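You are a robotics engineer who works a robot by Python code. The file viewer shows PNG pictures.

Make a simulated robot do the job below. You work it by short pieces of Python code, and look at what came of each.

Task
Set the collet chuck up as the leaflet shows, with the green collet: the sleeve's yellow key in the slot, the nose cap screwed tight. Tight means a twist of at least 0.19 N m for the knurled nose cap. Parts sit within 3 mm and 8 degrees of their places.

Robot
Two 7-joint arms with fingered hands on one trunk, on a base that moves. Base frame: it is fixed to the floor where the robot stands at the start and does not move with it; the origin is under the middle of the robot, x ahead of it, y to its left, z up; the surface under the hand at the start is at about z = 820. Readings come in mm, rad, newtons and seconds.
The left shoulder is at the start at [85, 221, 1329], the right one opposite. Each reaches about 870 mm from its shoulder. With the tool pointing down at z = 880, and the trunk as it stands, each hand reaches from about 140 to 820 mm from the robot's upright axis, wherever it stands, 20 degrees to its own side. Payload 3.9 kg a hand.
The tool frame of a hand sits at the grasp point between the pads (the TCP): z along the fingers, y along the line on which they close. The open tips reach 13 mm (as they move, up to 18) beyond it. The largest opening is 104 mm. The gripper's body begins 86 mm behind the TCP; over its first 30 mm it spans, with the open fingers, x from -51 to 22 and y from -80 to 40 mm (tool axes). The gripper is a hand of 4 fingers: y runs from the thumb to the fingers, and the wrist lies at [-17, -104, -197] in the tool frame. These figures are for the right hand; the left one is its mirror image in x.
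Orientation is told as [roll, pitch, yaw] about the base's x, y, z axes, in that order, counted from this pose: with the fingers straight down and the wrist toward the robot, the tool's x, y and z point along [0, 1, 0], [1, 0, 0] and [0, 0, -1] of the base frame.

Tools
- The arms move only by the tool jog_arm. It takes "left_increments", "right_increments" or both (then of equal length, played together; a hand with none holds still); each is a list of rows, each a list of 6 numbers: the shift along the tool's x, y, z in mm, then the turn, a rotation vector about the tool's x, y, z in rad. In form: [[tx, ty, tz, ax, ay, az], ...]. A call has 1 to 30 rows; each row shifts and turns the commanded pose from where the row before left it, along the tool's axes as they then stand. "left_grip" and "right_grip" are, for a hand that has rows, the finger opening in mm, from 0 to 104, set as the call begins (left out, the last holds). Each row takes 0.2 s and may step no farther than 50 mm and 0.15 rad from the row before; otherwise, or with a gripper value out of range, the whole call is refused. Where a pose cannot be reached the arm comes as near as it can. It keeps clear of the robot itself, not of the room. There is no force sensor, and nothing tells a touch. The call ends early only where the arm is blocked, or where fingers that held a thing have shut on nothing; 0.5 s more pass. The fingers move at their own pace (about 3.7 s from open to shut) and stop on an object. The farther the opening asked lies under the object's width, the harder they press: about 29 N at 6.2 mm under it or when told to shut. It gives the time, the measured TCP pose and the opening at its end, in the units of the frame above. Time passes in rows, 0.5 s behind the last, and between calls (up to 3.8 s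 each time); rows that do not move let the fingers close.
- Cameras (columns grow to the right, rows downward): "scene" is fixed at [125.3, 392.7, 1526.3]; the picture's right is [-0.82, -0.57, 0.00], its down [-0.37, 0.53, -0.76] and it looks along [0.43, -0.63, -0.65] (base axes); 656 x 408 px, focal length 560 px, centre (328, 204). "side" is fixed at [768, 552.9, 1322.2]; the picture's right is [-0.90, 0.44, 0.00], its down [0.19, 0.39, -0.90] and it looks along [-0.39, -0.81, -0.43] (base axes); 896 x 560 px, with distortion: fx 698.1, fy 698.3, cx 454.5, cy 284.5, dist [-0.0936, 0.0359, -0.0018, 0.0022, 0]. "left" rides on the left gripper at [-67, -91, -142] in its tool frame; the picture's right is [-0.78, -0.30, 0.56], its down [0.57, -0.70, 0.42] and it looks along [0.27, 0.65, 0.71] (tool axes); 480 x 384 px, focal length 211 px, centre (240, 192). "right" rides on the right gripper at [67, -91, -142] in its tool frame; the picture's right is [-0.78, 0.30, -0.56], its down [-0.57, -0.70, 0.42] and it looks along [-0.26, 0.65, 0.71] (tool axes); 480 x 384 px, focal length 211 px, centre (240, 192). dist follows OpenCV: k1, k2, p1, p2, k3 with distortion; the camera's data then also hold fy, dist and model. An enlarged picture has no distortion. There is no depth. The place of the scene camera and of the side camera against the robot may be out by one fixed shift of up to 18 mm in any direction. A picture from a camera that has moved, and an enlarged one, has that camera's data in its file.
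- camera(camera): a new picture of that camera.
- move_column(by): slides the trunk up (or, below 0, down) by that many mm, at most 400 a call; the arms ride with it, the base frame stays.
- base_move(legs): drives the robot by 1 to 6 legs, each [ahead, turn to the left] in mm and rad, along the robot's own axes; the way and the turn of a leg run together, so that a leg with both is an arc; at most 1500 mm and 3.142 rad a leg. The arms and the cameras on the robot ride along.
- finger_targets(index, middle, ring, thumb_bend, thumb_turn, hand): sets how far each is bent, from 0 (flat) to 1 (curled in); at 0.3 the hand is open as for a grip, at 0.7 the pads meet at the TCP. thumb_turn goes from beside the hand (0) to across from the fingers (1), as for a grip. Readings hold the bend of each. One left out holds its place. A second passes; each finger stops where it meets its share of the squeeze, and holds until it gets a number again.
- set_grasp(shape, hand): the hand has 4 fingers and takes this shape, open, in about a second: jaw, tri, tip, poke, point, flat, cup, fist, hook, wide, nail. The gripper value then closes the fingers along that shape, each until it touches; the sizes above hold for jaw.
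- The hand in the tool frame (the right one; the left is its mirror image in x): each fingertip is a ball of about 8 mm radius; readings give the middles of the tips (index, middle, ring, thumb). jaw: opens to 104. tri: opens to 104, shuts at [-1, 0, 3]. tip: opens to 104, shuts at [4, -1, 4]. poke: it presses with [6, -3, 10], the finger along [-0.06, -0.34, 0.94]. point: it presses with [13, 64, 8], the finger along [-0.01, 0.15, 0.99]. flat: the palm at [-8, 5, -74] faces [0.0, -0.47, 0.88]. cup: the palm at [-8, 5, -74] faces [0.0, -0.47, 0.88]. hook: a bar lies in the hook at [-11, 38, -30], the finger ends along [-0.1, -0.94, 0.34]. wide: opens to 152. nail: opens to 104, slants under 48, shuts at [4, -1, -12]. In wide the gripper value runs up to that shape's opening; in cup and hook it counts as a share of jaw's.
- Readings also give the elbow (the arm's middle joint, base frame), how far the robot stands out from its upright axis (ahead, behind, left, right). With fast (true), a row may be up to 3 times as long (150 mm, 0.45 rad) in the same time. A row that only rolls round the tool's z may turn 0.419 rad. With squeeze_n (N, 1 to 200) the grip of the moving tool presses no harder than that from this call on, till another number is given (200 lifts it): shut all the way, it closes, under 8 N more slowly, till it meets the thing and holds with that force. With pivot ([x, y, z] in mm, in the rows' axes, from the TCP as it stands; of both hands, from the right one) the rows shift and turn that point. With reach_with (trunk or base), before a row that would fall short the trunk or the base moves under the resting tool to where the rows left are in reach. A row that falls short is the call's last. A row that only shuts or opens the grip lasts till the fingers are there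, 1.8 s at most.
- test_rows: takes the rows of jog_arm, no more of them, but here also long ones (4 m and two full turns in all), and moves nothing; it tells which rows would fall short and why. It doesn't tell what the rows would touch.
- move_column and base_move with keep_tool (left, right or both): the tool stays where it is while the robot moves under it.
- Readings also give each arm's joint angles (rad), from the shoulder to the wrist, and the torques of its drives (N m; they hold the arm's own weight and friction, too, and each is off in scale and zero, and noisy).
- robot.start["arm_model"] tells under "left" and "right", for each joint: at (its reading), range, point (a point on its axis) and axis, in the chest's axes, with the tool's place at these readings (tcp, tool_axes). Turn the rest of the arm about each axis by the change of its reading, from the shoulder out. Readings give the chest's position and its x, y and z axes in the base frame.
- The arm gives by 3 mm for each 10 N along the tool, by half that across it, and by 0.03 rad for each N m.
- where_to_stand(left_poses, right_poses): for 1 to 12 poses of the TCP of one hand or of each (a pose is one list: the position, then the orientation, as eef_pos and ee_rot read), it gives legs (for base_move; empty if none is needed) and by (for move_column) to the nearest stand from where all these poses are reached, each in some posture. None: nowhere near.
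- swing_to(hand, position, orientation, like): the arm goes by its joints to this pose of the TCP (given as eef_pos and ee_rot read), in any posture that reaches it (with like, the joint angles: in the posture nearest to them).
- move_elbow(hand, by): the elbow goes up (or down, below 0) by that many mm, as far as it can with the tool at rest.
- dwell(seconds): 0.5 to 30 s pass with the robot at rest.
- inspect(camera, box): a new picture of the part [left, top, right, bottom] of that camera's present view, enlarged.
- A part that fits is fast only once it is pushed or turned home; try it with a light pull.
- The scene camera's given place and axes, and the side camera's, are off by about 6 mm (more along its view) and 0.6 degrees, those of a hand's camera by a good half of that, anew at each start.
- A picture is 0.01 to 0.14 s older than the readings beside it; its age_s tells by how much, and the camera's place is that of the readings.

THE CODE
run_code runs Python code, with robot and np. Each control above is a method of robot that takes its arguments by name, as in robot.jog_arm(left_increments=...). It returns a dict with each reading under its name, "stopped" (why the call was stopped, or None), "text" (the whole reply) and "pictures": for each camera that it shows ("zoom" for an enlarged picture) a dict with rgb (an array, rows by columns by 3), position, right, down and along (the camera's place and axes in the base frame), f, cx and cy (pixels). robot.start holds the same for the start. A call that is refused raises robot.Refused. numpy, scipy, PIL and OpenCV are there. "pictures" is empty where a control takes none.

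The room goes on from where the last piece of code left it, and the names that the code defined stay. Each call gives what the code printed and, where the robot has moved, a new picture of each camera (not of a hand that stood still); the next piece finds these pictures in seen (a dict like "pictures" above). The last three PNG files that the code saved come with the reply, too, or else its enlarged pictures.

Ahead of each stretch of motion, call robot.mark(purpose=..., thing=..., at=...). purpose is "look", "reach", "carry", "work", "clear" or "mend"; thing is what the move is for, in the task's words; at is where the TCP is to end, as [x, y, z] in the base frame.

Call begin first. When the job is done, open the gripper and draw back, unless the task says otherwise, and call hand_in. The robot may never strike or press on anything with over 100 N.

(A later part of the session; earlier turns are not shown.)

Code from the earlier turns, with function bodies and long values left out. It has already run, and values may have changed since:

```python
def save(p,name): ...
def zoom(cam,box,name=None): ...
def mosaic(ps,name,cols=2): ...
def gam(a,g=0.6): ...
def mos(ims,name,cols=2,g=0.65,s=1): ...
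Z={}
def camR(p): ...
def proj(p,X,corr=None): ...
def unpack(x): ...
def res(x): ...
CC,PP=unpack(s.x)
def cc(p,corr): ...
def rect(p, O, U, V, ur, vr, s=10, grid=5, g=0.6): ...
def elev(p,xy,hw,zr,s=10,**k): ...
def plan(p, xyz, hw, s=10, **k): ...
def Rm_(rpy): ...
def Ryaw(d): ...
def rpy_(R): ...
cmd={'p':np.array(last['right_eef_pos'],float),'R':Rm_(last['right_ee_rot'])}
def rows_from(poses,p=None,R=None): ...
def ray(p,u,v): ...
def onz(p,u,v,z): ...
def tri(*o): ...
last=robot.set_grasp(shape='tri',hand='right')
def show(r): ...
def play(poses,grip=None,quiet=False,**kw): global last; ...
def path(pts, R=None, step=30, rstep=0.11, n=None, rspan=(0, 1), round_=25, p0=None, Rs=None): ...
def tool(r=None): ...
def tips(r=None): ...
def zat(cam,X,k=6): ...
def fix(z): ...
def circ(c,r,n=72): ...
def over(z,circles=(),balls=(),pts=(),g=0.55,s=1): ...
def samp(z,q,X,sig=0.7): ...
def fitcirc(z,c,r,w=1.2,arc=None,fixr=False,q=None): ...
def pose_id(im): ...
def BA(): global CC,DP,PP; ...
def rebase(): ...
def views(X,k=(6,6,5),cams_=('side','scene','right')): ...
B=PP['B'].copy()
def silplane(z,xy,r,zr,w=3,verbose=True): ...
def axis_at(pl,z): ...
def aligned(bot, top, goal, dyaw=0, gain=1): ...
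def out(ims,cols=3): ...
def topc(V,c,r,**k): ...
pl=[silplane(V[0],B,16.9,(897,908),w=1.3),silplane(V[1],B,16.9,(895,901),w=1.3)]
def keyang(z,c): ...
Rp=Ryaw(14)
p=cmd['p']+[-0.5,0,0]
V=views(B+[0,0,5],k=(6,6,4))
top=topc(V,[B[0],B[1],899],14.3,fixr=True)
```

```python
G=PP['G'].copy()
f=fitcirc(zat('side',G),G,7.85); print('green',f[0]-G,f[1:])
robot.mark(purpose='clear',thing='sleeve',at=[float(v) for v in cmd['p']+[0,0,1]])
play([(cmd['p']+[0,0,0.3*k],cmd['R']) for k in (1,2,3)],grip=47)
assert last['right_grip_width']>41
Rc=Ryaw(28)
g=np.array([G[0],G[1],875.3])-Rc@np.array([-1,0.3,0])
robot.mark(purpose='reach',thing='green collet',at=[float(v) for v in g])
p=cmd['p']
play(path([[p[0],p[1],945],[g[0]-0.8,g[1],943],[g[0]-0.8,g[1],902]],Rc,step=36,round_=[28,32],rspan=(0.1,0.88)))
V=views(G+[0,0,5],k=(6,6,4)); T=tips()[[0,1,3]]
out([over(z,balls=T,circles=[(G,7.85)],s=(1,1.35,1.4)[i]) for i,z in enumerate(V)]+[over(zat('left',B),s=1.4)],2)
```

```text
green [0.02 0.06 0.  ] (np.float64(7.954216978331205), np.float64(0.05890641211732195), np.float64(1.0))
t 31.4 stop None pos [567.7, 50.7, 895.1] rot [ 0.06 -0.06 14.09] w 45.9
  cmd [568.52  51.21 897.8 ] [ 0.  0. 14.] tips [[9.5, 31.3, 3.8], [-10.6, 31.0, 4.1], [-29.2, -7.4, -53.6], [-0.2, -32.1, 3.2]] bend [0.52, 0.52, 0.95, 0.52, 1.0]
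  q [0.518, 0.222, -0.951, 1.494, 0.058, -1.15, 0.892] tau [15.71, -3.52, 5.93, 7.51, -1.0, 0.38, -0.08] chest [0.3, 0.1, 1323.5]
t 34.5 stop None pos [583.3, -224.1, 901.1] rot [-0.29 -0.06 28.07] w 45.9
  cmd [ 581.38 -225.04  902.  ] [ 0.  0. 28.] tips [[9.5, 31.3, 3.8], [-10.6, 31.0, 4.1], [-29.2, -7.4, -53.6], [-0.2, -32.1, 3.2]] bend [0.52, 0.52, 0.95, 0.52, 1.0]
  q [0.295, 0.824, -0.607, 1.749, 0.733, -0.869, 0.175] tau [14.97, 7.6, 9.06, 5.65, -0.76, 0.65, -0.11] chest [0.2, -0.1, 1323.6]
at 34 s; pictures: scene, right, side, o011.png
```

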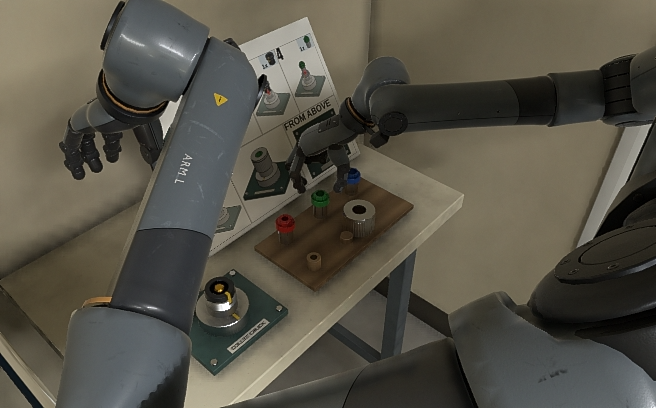

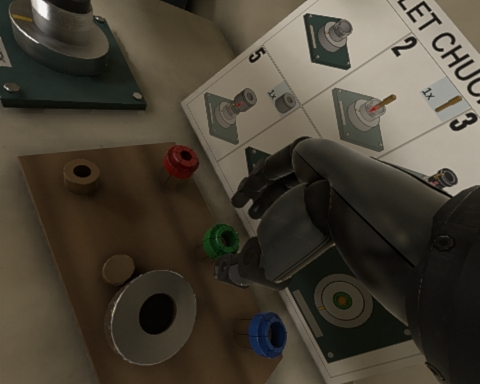

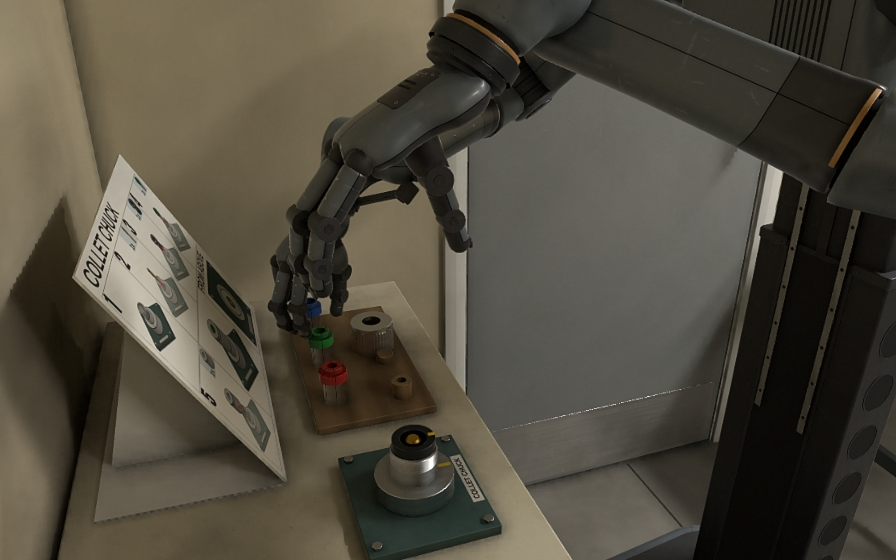

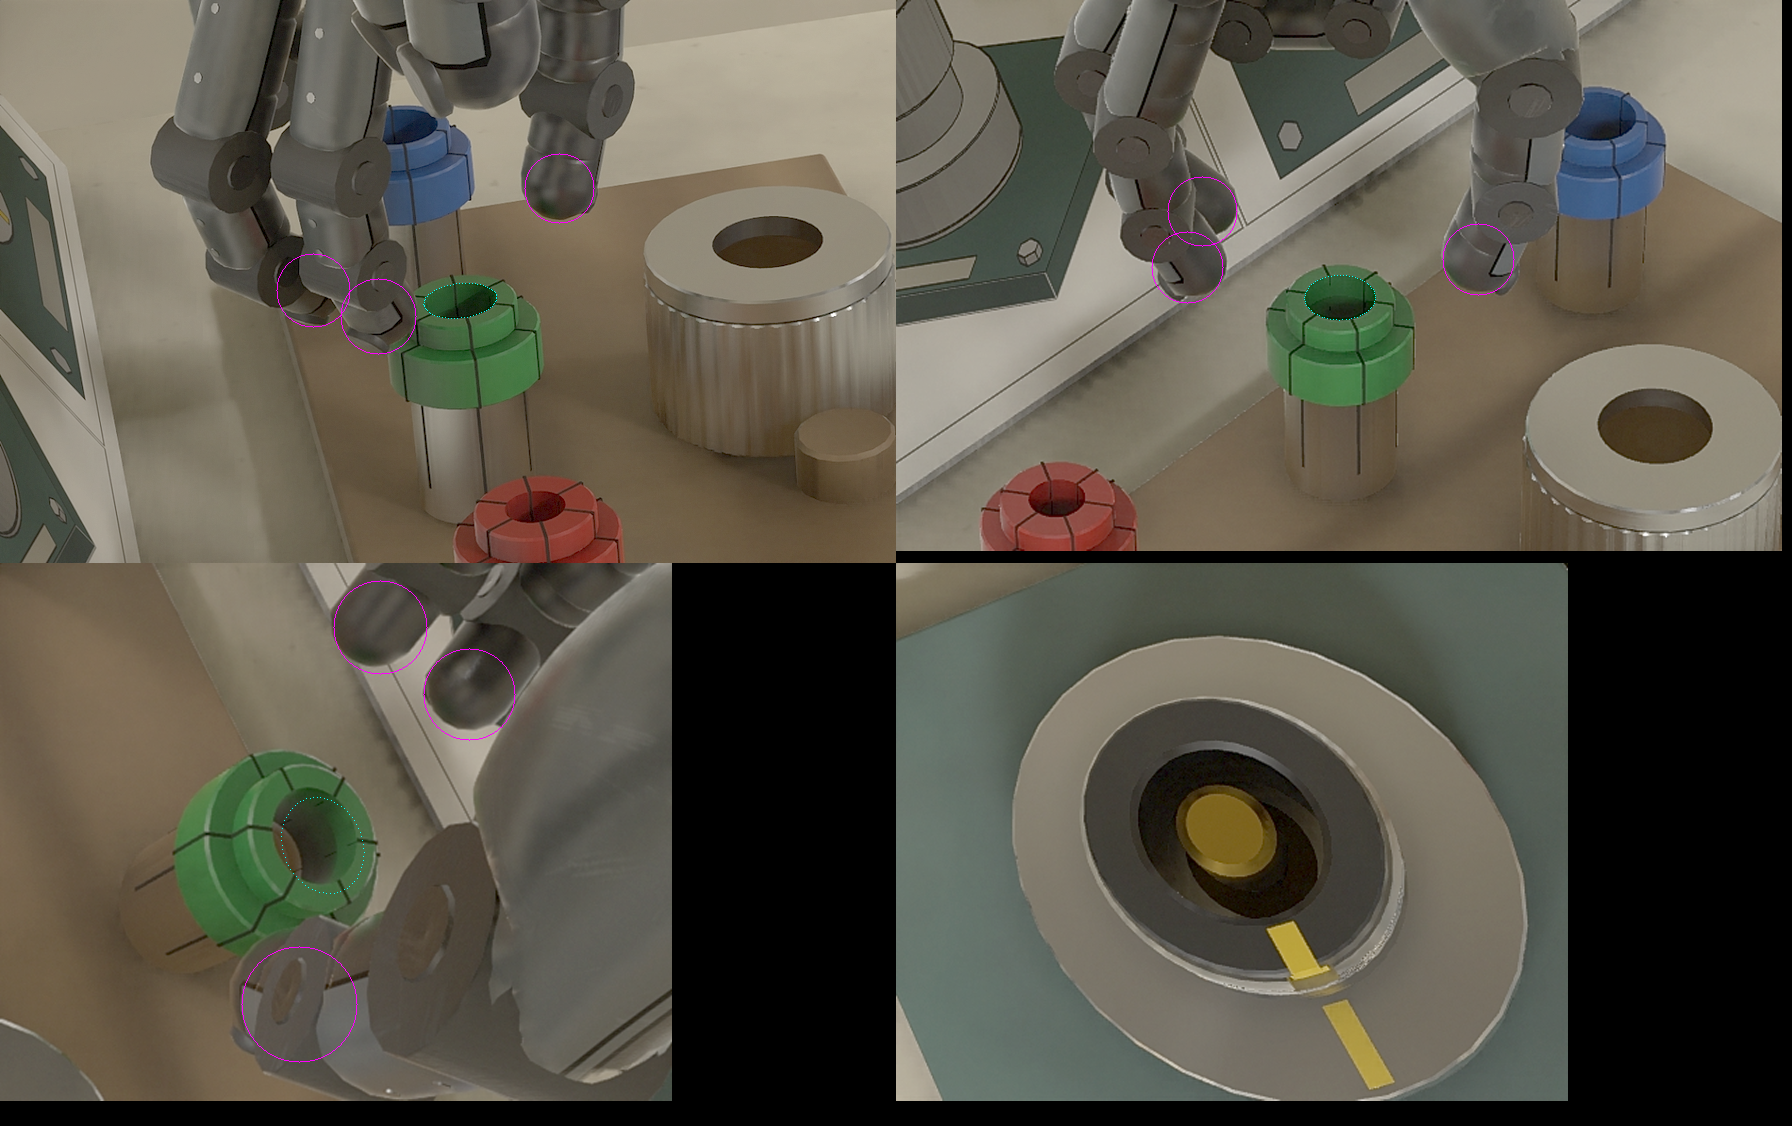

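```python
play(path([[cmd['p'][0]-0.5,cmd['p'][1]-0.4,874.9]],Rc,step=12))
f=fitcirc(zat('scene',G),G,7.85); print('green',f[0]-G,f[1:]); assert np.linalg.norm(f[0]-G)<0.8 and f[2]<0.12
play([(cmd['p'],Rc)]*4,grip=0,squeeze_n=12)
V=views(G+[0,0,-5],k=(6,6,4))
out([over(z,circles=[(G,7.85)],s=(1,1.35,1.4)[i]) for i,z in enumerate(V)],2)
```

```text
t 35.5 stop None pos [581.7, -225.1, 874.5] rot [-0.29 -0.06 28.07] w 45.9
  cmd [ 580.88 -225.44  874.9 ] [ 0.  0. 28.] tips [[9.5, 31.3, 3.8], [-10.6, 31.0, 4.1], [-29.2, -7.4, -53.6], [-0.2, -32.1, 3.2]] bend [0.52, 0.52, 0.95, 0.52, 1.0]
  q [0.284, 0.792, -0.632, 1.686, 0.712, -0.817, 0.152] tau [13.84, 7.76, 9.03, 6.07, -0.8, 0.65, -0.06] chest [0.2, -0.1, 1323.6]
green [-0.01 -0.04  0.  ] (np.float64(7.969709670235843), np.float64(0.062201862249796847), np.float64(0.9833333333333333))
t 37.7 stop None pos [581.9, -225.0, 874.4] rot [-0.29 -0.06 28.07] w 23.4
  cmd [ 580.88 -225.44  874.9 ] [ 0.  0. 28.] tips [[7.5, 18.3, 4.6], [-11.0, 19.2, 4.1], [-30.1, -6.0, -64.1], [0.3, -22.4, 2.4]] bend [0.62, 0.62, 1.0, 0.6, 1.0]
  q [0.284, 0.791, -0.632, 1.686, 0.71, -0.815, 0.154] tau [14.55, 8.61, 9.12, 6.08, -0.74, 0.56, -0.07] chest [0.4, -0.0, 1323.6]
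at 38 s; pictures: scene, right, side, o012.png
```

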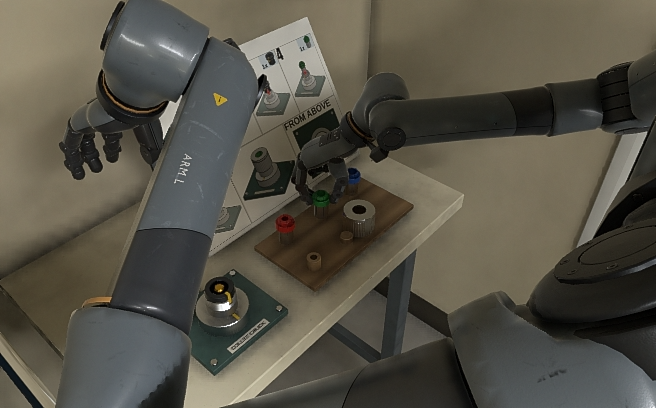

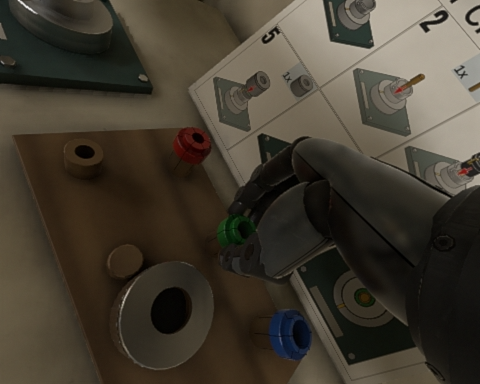

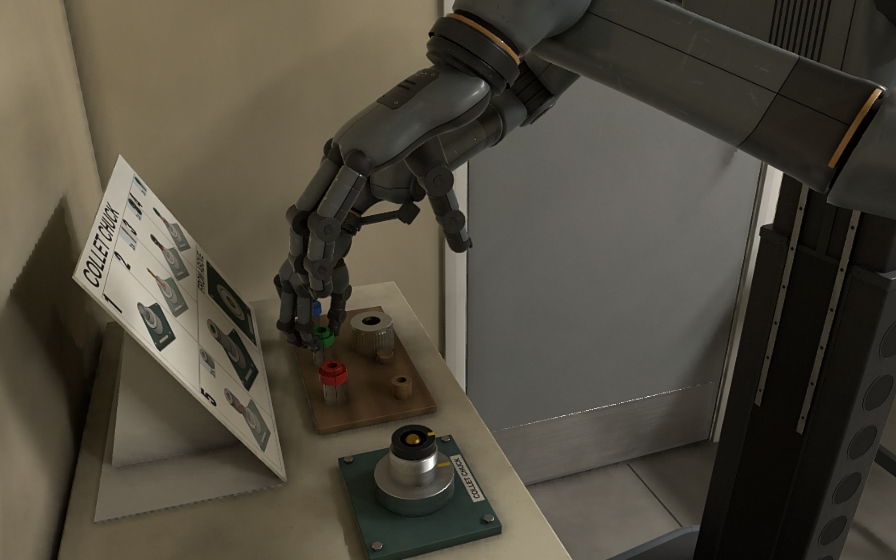

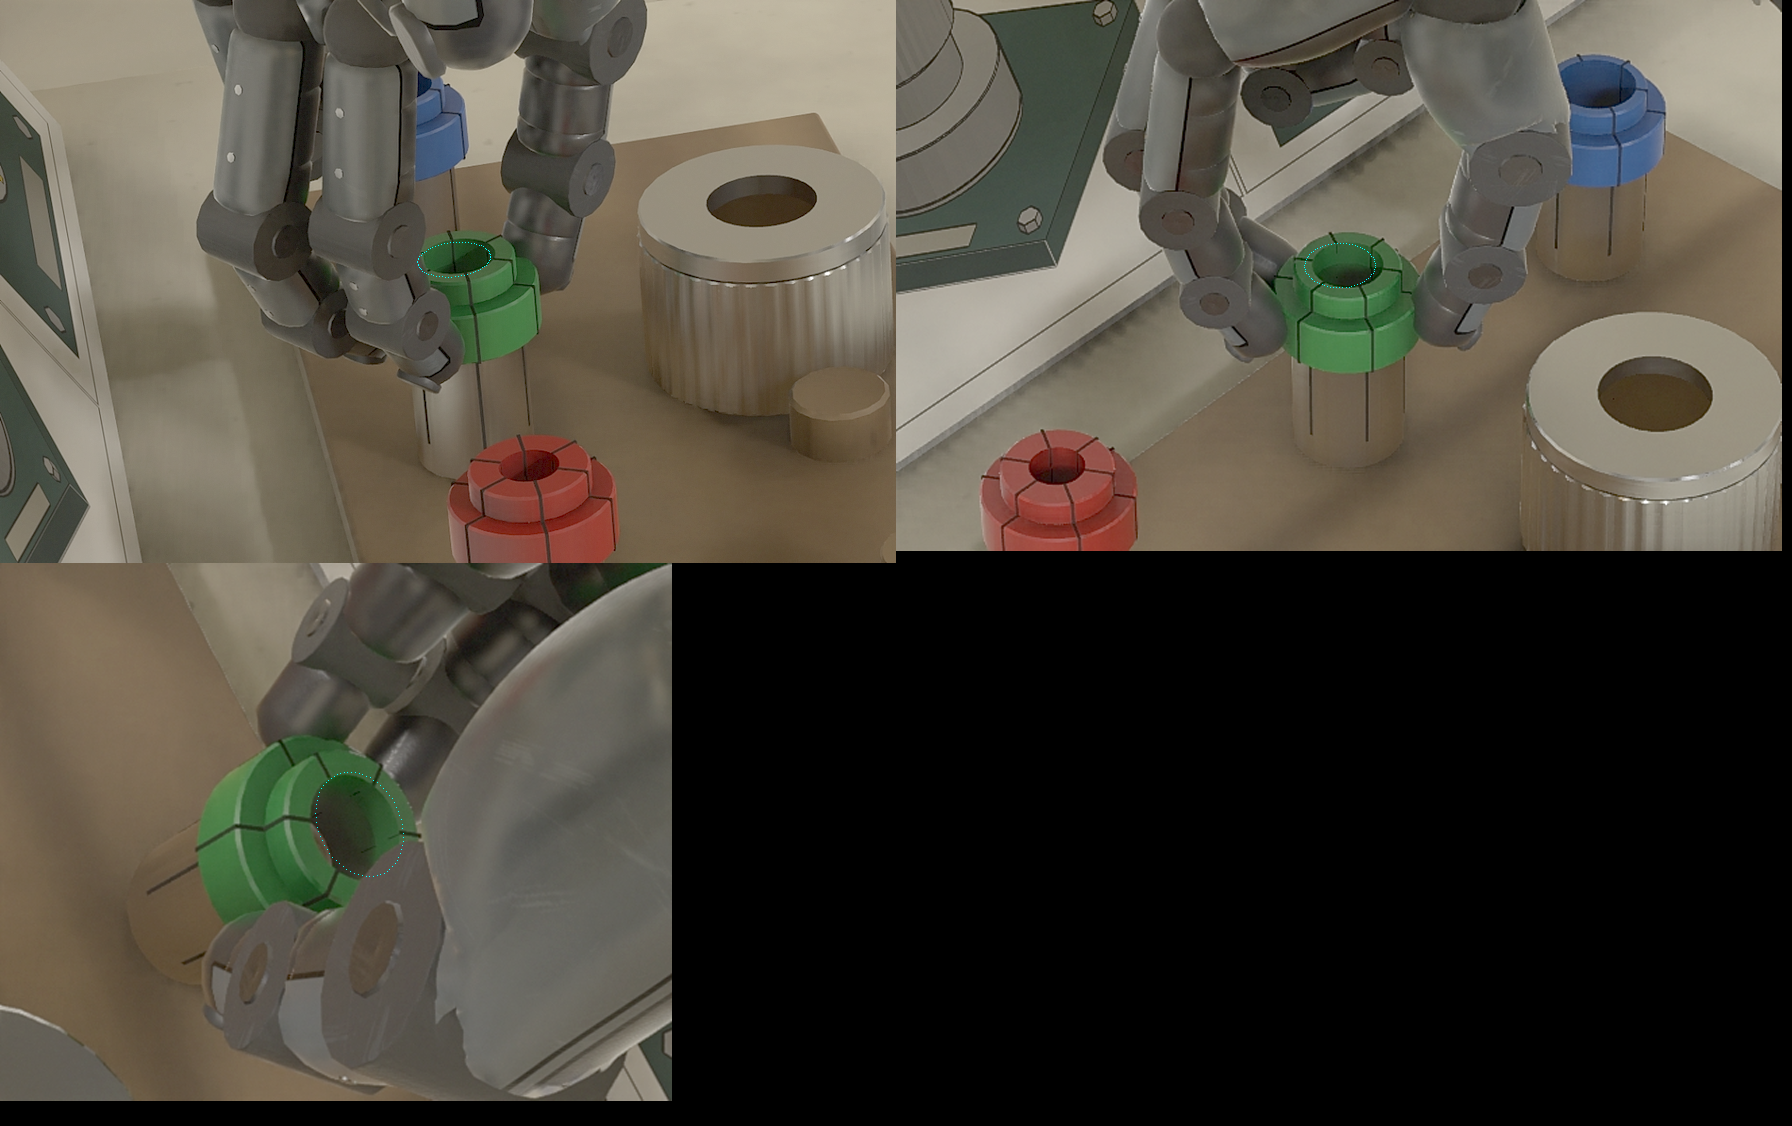

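```python
Rp=Ryaw(16)
g=np.array([B[0]+0.5,B[1]+0.6,947])-Rp@np.array([-1.3,-0.6,0])
robot.mark(purpose='carry',thing='green collet',at=[float(g[0]),float(g[1]),910])
p=cmd['p']
play(path([[p[0],p[1],966],[g[0],g[1],966],g],Rp,step=28,round_=[38,15],rspan=(0.15,0.9)))
V=views(B+[0,0,35],k=(6,6,4))
out([elev(fix(z),B,30,(880,970),9,g=0.5) for z in V[:2]]+[over(V[2],s=1.3,g=0.5)])
top=topc(V,[B[0],B[1],955],7.95,w=2); print('top',top-B,top)
pl=[silplane(z,B,12.7,(908,926),w=2) for z in V[:2]]
for zz in(905,955): print(axis_at(pl,zz)-B)
```

```text
t 41.6 stop None pos [568.6, 52.7, 946.9] rot [-0.06 -0.34 16.27] w 23.4
  cmd [569.27  51.5  947.  ] [ 0.  0. 16.] tips [[7.6, 19.1, 3.1], [-11.1, 17.6, 3.8], [-30.0, -3.5, -63.5], [0.8, -22.6, 2.6]] bend [0.61, 0.62, 1.0, 0.6, 1.0]
  q [0.572, 0.265, -0.934, 1.62, 0.14, -1.255, 0.852] tau [16.39, -1.8, 7.44, 8.01, -1.13, 0.59, -0.1] chest [0.4, 0.1, 1323.0]
s [ 0.21  1.85 66.18] [7.96 0.06 0.98]
c [-0.64  1.35 66.18] [8.02 0.04 1.  ]
top [-0.15  0.95 65.54] [568.4   50.44 954.36]
s edges [-10.84  -0.02   0.25] [11.54  0.01  0.04] mid 0.35 slope -0.38 deg
c edges [-13.19  -0.     0.34] [12.01 -0.03  0.12] mid -0.59 slope -0.78 deg
[-0.19  0.7  16.18]
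[ 0.34  1.14 66.18]
at 42 s; pictures: scene, right, side, o013.png
```

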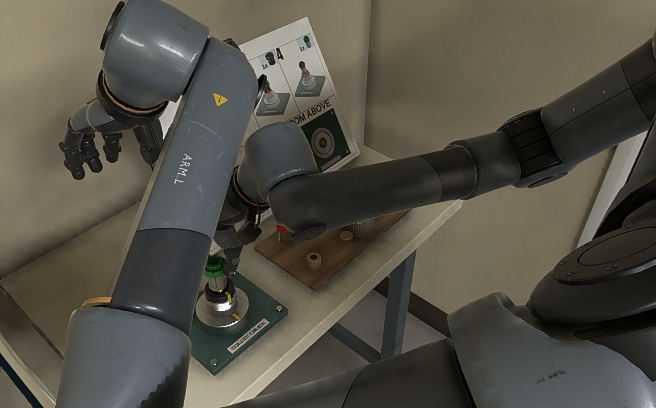

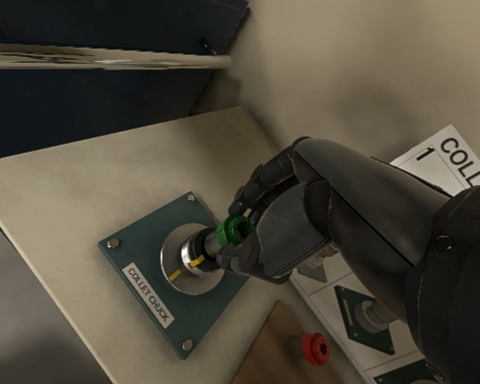

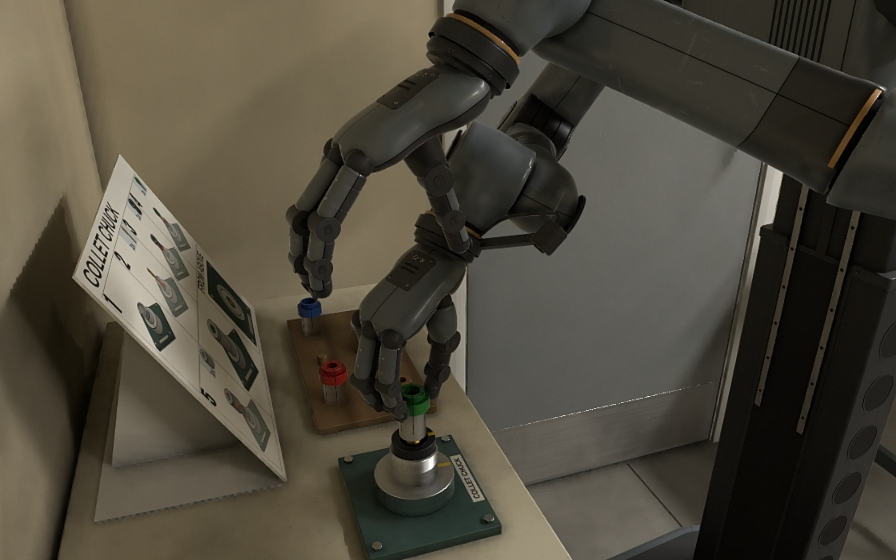

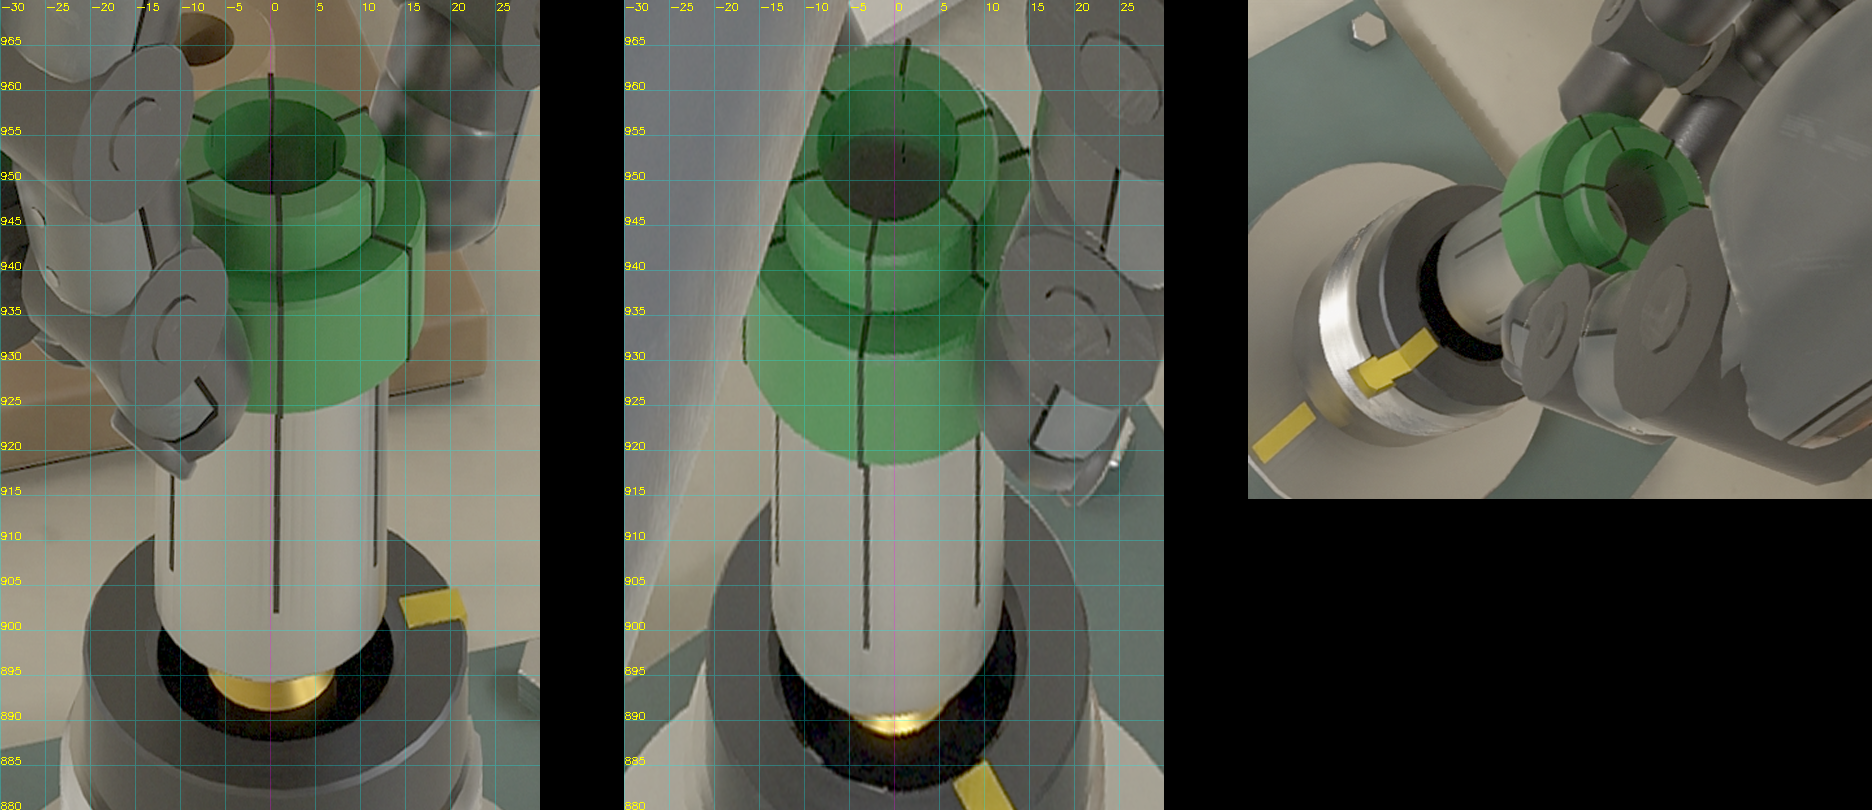

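```python
p=cmd['p']+[-0.5,-0.7,0]
play([(p+[0,0,-d],Rp) for d in (1.5,3.5,6,9,13,17)])
V=views(B+[0,0,25],k=(6,6,4))
top=topc(V,[B[0],B[1],937.4],7.95,w=2); print('top',top-B,top)
if abs(top[2]-937.4)<1.3 and np.linalg.norm((top-B)[:2])<1.2:
    play([(p+[0,0,-d],Rp) for d in (20,24.5,29,33,36,37.6)])
    V=views(B+[0,0,15],k=(6,6,4))
    top=topc(V,[B[0],B[1],917.8],7.95,w=2); print('top',top-B,top)
out([elev(fix(z),B,30,(860,950),9,g=0.5) for z in V[:2]]+[over(V[2],s=1.3,g=0.5)])
```

```text
t 43.1 stop None pos [568.9, 52.1, 928.7] rot [-0.17 -0.34 16.27] w 23.8
  cmd [568.77  50.8  930.  ] [ 0.  0. 16.] tips [[7.6, 19.1, 3.1], [-11.1, 17.6, 3.8], [-30.0, -3.5, -63.5], [0.8, -22.6, 2.6]] bend [0.61, 0.62, 1.0, 0.6, 1.0]
  q [0.565, 0.272, -0.958, 1.587, 0.131, -1.21, 0.871] tau [16.67, -2.85, 7.14, 7.75, -1.18, 0.55, -0.05] chest [0.5, 0.1, 1323.4]
s [-0.47 -0.51 48.58] [7.99 0.04 1.  ]
c [-0.16 -0.39 48.58] [8.01 0.04 1.  ]
top [-0.35 -0.23 48.81] [568.2   49.25 937.63]
t 44.5 stop None pos [568.8, 52.0, 910.3] rot [-0.06 -0.4  16.33] w 24.3
  cmd [568.77  50.8  909.4 ] [ 0.  0. 16.] tips [[7.3, 18.4, 3.9], [-11.1, 17.6, 3.8], [-30.0, -3.5, -63.5], [-0.1, -23.0, 3.3]] bend [0.62, 0.62, 1.0, 0.6, 1.0]
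  q [0.552, 0.262, -0.972, 1.538, 0.11, -1.159, 0.881] tau [15.55, -2.71, 6.62, 7.28, -1.09, 0.45, -0.05] chest [0.3, 0.1, 1323.4]
s [-0.24 -1.3  28.98] [8.   0.04 0.97]
c [ 0.54 -0.91 28.98] [7.98 0.07 0.99]
top [ 0.08 -0.53 29.6 ] [568.63  48.95 918.42]
at 44 s; pictures: scene, right, side, o014.png
```

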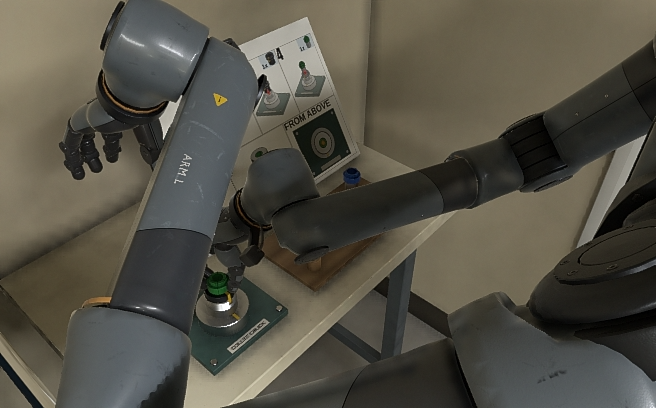

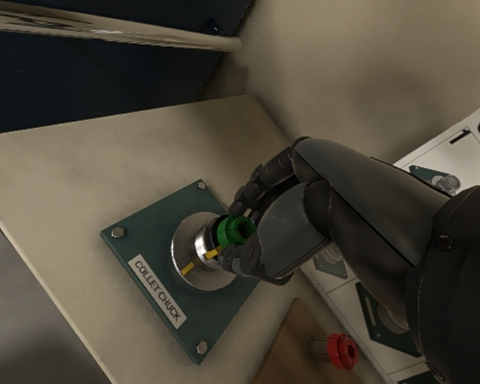

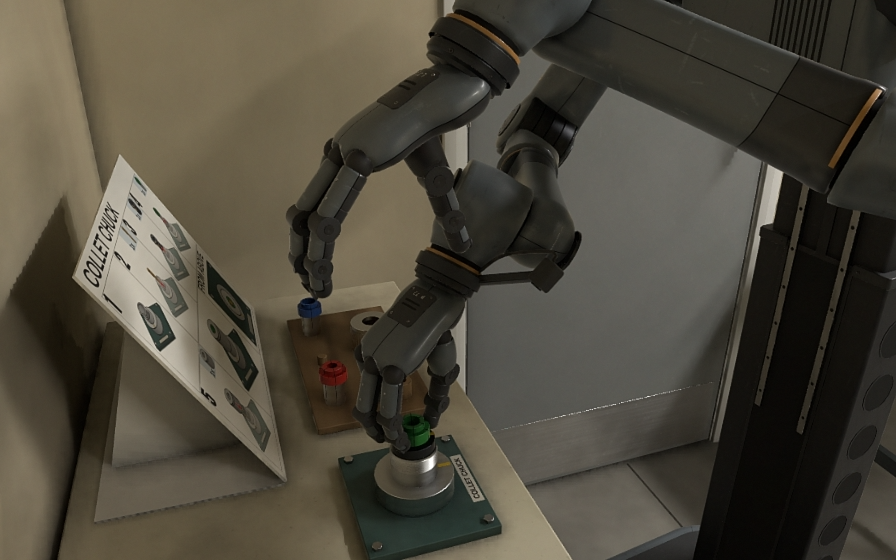

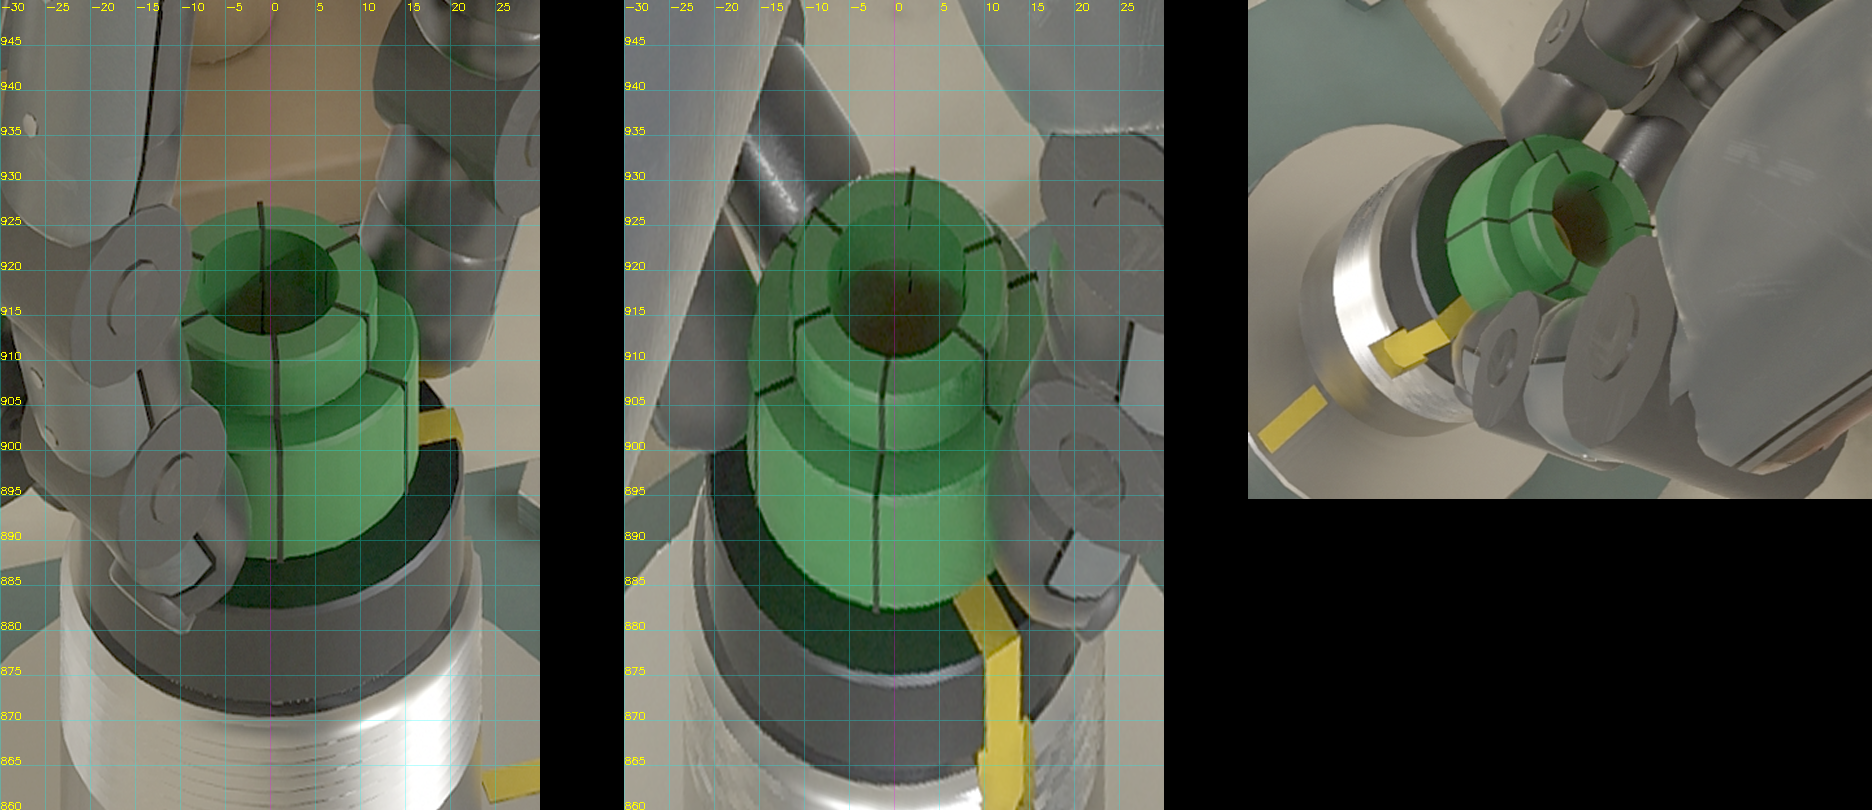

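```python
Cp=PP['C'].copy()
robot.mark(purpose='clear',thing='green collet',at=[float(v) for v in cmd['p']+[0,0,1]])
play([(cmd['p']+[0,0,0.3*k],cmd['R']) for k in (1,2,3)],grip=42)
assert last['right_grip_width']>34
Rc=Ryaw(45)
g=np.array([Cp[0],Cp[1],863])-Rc@np.array([-1,0,0])
robot.mark(purpose='reach',thing='nose cap',at=[float(v) for v in g])
p=cmd['p']
play(path([[p[0],p[1],962],[g[0]-1,g[1],950],[g[0]-1,g[1],894]],Rc,step=38,round_=[28,38],rspan=(0.1,0.88)),grip=70)
V=views(Cp+[0,0,5],k=(6,6,3)); T=tips()[[0,1,3]]
W=views(B+[0,0,10],k=(6,6,6),cams_=('side','scene','left'))
top=topc(W,[B[0],B[1],917.8],7.95,w=2); print('collet top',top-B,top)
for z in V[:2]:
    f=fitcirc(z,Cp,12.5); print('cap',f[0]-Cp,f[1:])
out([over(z,balls=T,circles=[(Cp,12.5)],s=(1,1.35,1.4)[i]) for i,z in enumerate(V)]+[over(W[2],s=1.4)],2)
W0=W
```

```text
t 46.0 stop None pos [568.7, 51.0, 909.8] rot [-0.06 -0.4  16.33] w 43.0
  cmd [568.77  50.8  910.3 ] [ 0.  0. 16.] tips [[9.1, 28.9, 4.5], [-11.8, 29.4, 3.8], [-30.4, -6.0, -54.8], [1.0, -29.8, 3.5]] bend [0.54, 0.54, 0.95, 0.53, 1.0]
  q [0.55, 0.264, -0.974, 1.539, 0.11, -1.159, 0.881] tau [15.58, -1.88, 6.49, 7.35, -0.99, 0.41, -0.07] chest [0.1, -0.0, 1323.4]
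t 49.3 stop None pos [505.6, -237.5, 893.9] rot [ 0.06  0.   45.03] w 68.2
  cmd [ 505.88 -238.07  894.  ] [ 0.  0. 45.] tips [[10.3, 42.1, 4.0], [-10.8, 41.4, 3.9], [-30.4, -6.0, -54.8], [-0.3, -43.5, 3.4]] bend [0.43, 0.43, 0.95, 0.44, 0.99]
  q [0.162, 1.063, -0.623, 1.943, 1.028, -0.749, -0.152] tau [10.96, 9.58, 9.85, 5.23, -0.68, 0.57, -0.05] chest [0.2, -0.1, 1323.8]
s [-0.18  0.96 28.98] [7.97 0.04 1.  ]
c [-1.49  0.23 28.98] [7.97 0.04 1.  ]
collet top [-0.72 -0.4  27.91] [567.83  49.09 916.73]
cap [ 0.04 -0.16  0.  ] (np.float64(12.610061375017699), np.float64(0.09457020504355107), np.float64(0.8416666666666667))
cap [ 0.01 -0.06  0.  ] (np.float64(12.613621110789863), np.float64(0.06250828808113695), np.float64(1.0))
at 49 s; pictures: scene, right, side, o015.png
```

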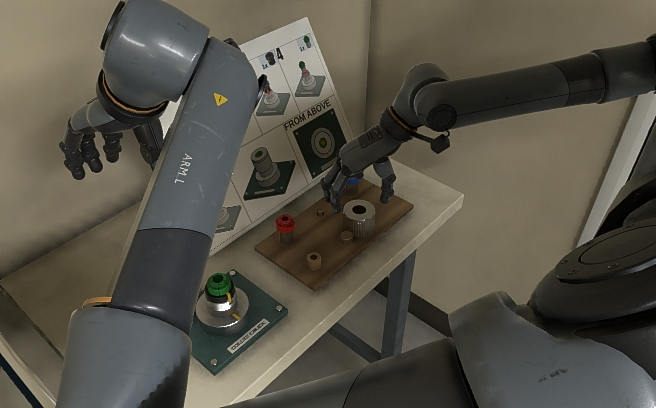

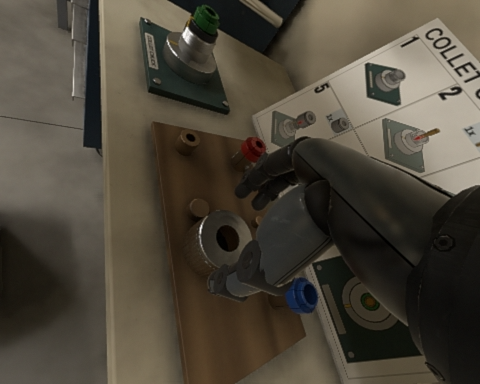

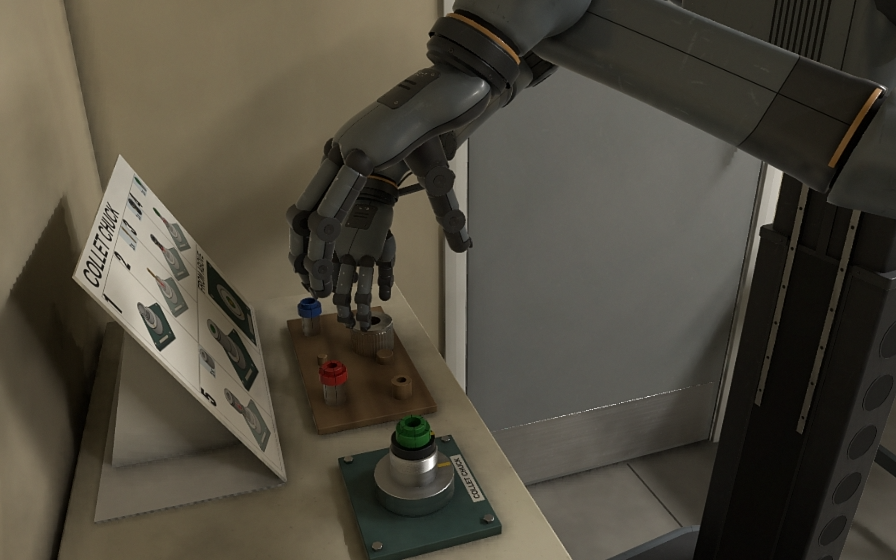

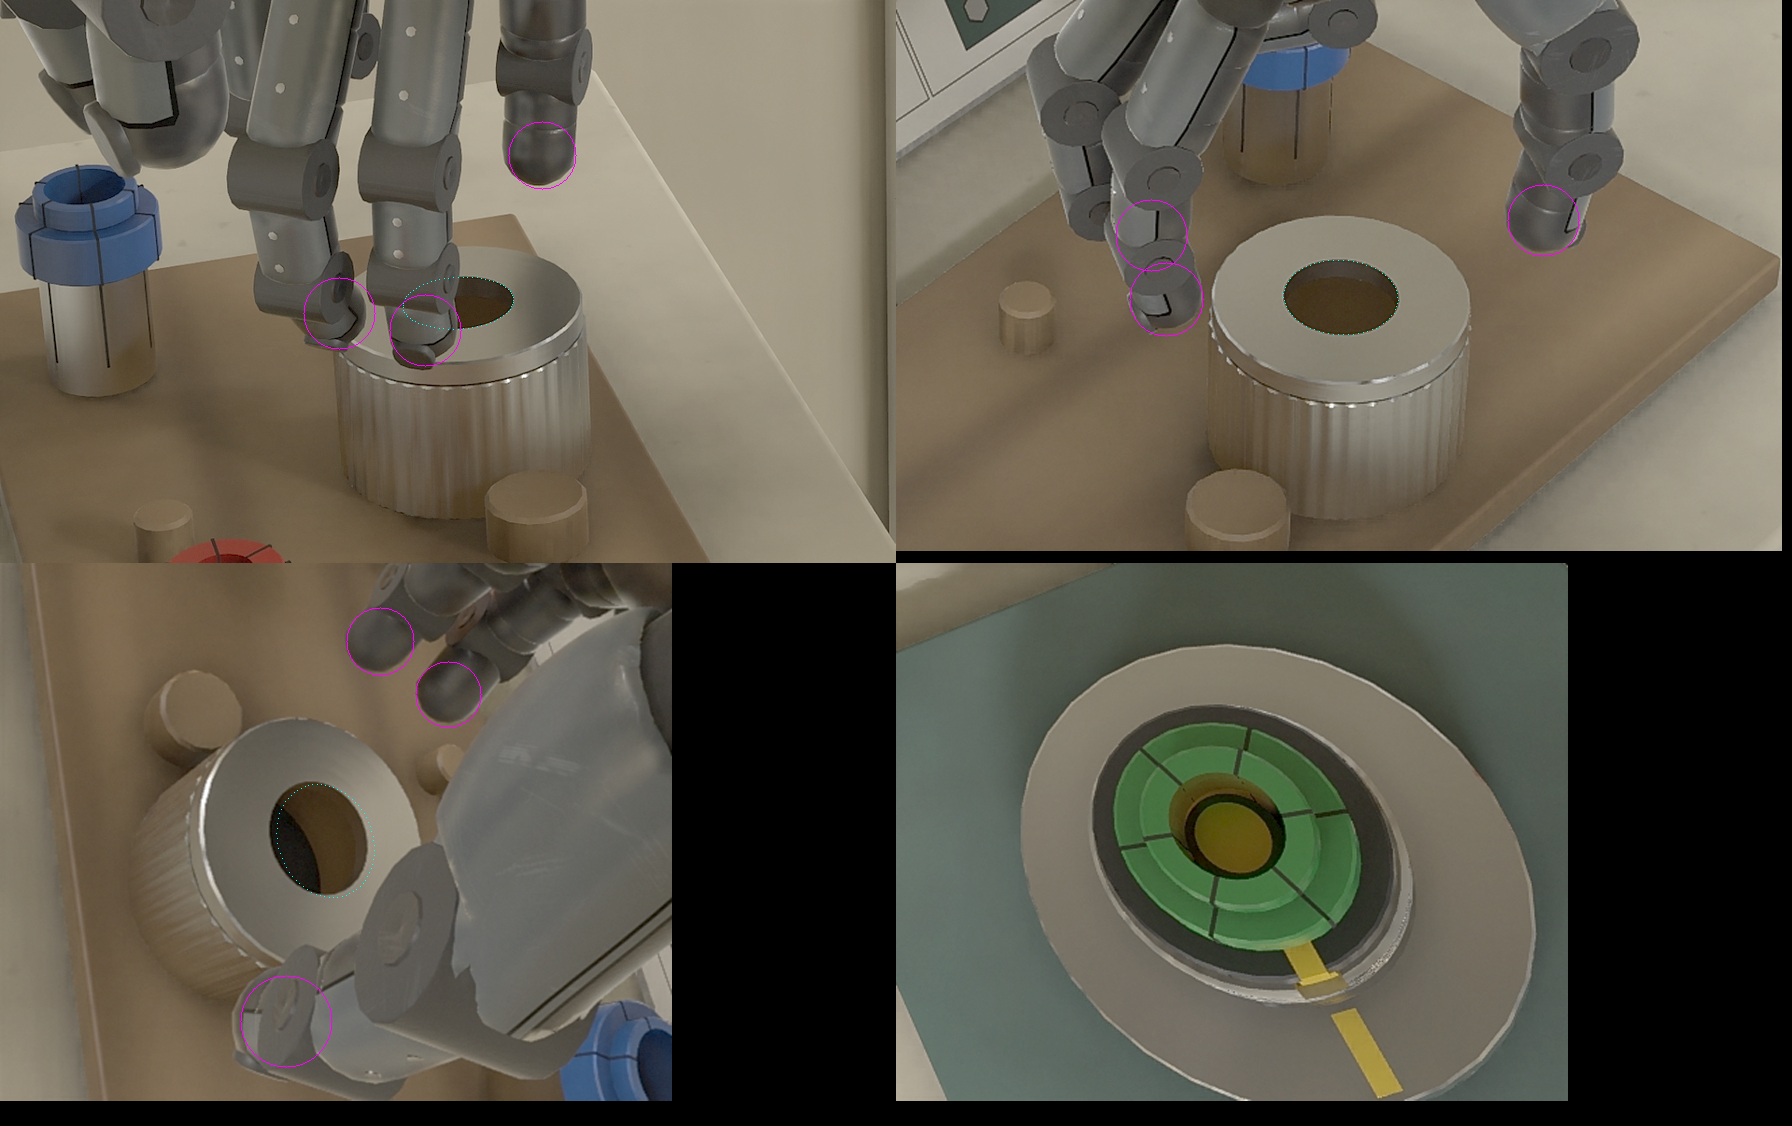

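```python
play(path([[cmd['p'][0]+0.8,cmd['p'][1]+0.1,863]],Rc,step=13))
f=fitcirc(zat('scene',Cp),Cp,12.5); print('cap',f[0]-Cp,f[1:]); assert np.linalg.norm(f[0]-Cp)<0.8 and f[2]<0.12
play([(cmd['p'],Rc)]*4,grip=0,squeeze_n=16)
V=views(Cp+[0,0,-10],k=(6,6,3))
for z in V[:2]:
    f=fitcirc(z,Cp,12.5,w=2); print('cap',f[0]-Cp,f[1:])
out([over(z,circles=[(Cp,12.5)],s=(1,1.35,1.4)[i]) for i,z in enumerate(V)],2)
```

```text
t 50.5 stop None pos [508.2, -238.1, 862.2] rot [-0.06  0.06 45.03] w 68.2
  cmd [ 506.68 -237.97  863.  ] [ 0.  0. 45.] tips [[10.3, 42.1, 4.0], [-10.8, 41.4, 3.9], [-30.4, -6.0, -54.8], [-0.3, -43.5, 3.4]] bend [0.43, 0.43, 0.95, 0.44, 0.99]
  q [0.169, 1.007, -0.665, 1.859, 1.007, -0.707, -0.194] tau [11.15, 9.16, 9.35, 5.23, -0.66, 0.61, -0.06] chest [0.2, -0.1, 1323.8]
cap [ 0.02 -0.04  0.  ] (np.float64(12.632498120997415), np.float64(0.06308571946870245), np.float64(1.0))
t 52.5 stop None pos [507.8, -238.0, 862.1] rot [-0.06  0.06 45.03] w 48.4
  cmd [ 506.68 -237.97  863.  ] [ 0.  0. 45.] tips [[10.0, 32.2, 4.0], [-11.3, 31.4, 3.6], [-30.8, -6.9, -62.3], [0.6, -35.7, 2.9]] bend [0.52, 0.52, 1.0, 0.51, 1.0]
  q [0.169, 1.007, -0.665, 1.861, 1.005, -0.707, -0.192] tau [12.8, 9.07, 9.84, 5.3, -0.68, 0.7, -0.05] chest [0.1, -0.1, 1323.8]
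cap [-0.24 -0.69  0.  ] (np.float64(12.796559948178414), np.float64(0.12232056688118753), np.float64(0.8583333333333333))
cap [-0.34 -0.36  0.  ] (np.float64(12.6180649113619), np.float64(0.04563917175731458), np.float64(1.0))
at 53 s; pictures: scene, right, side, o016.png
```

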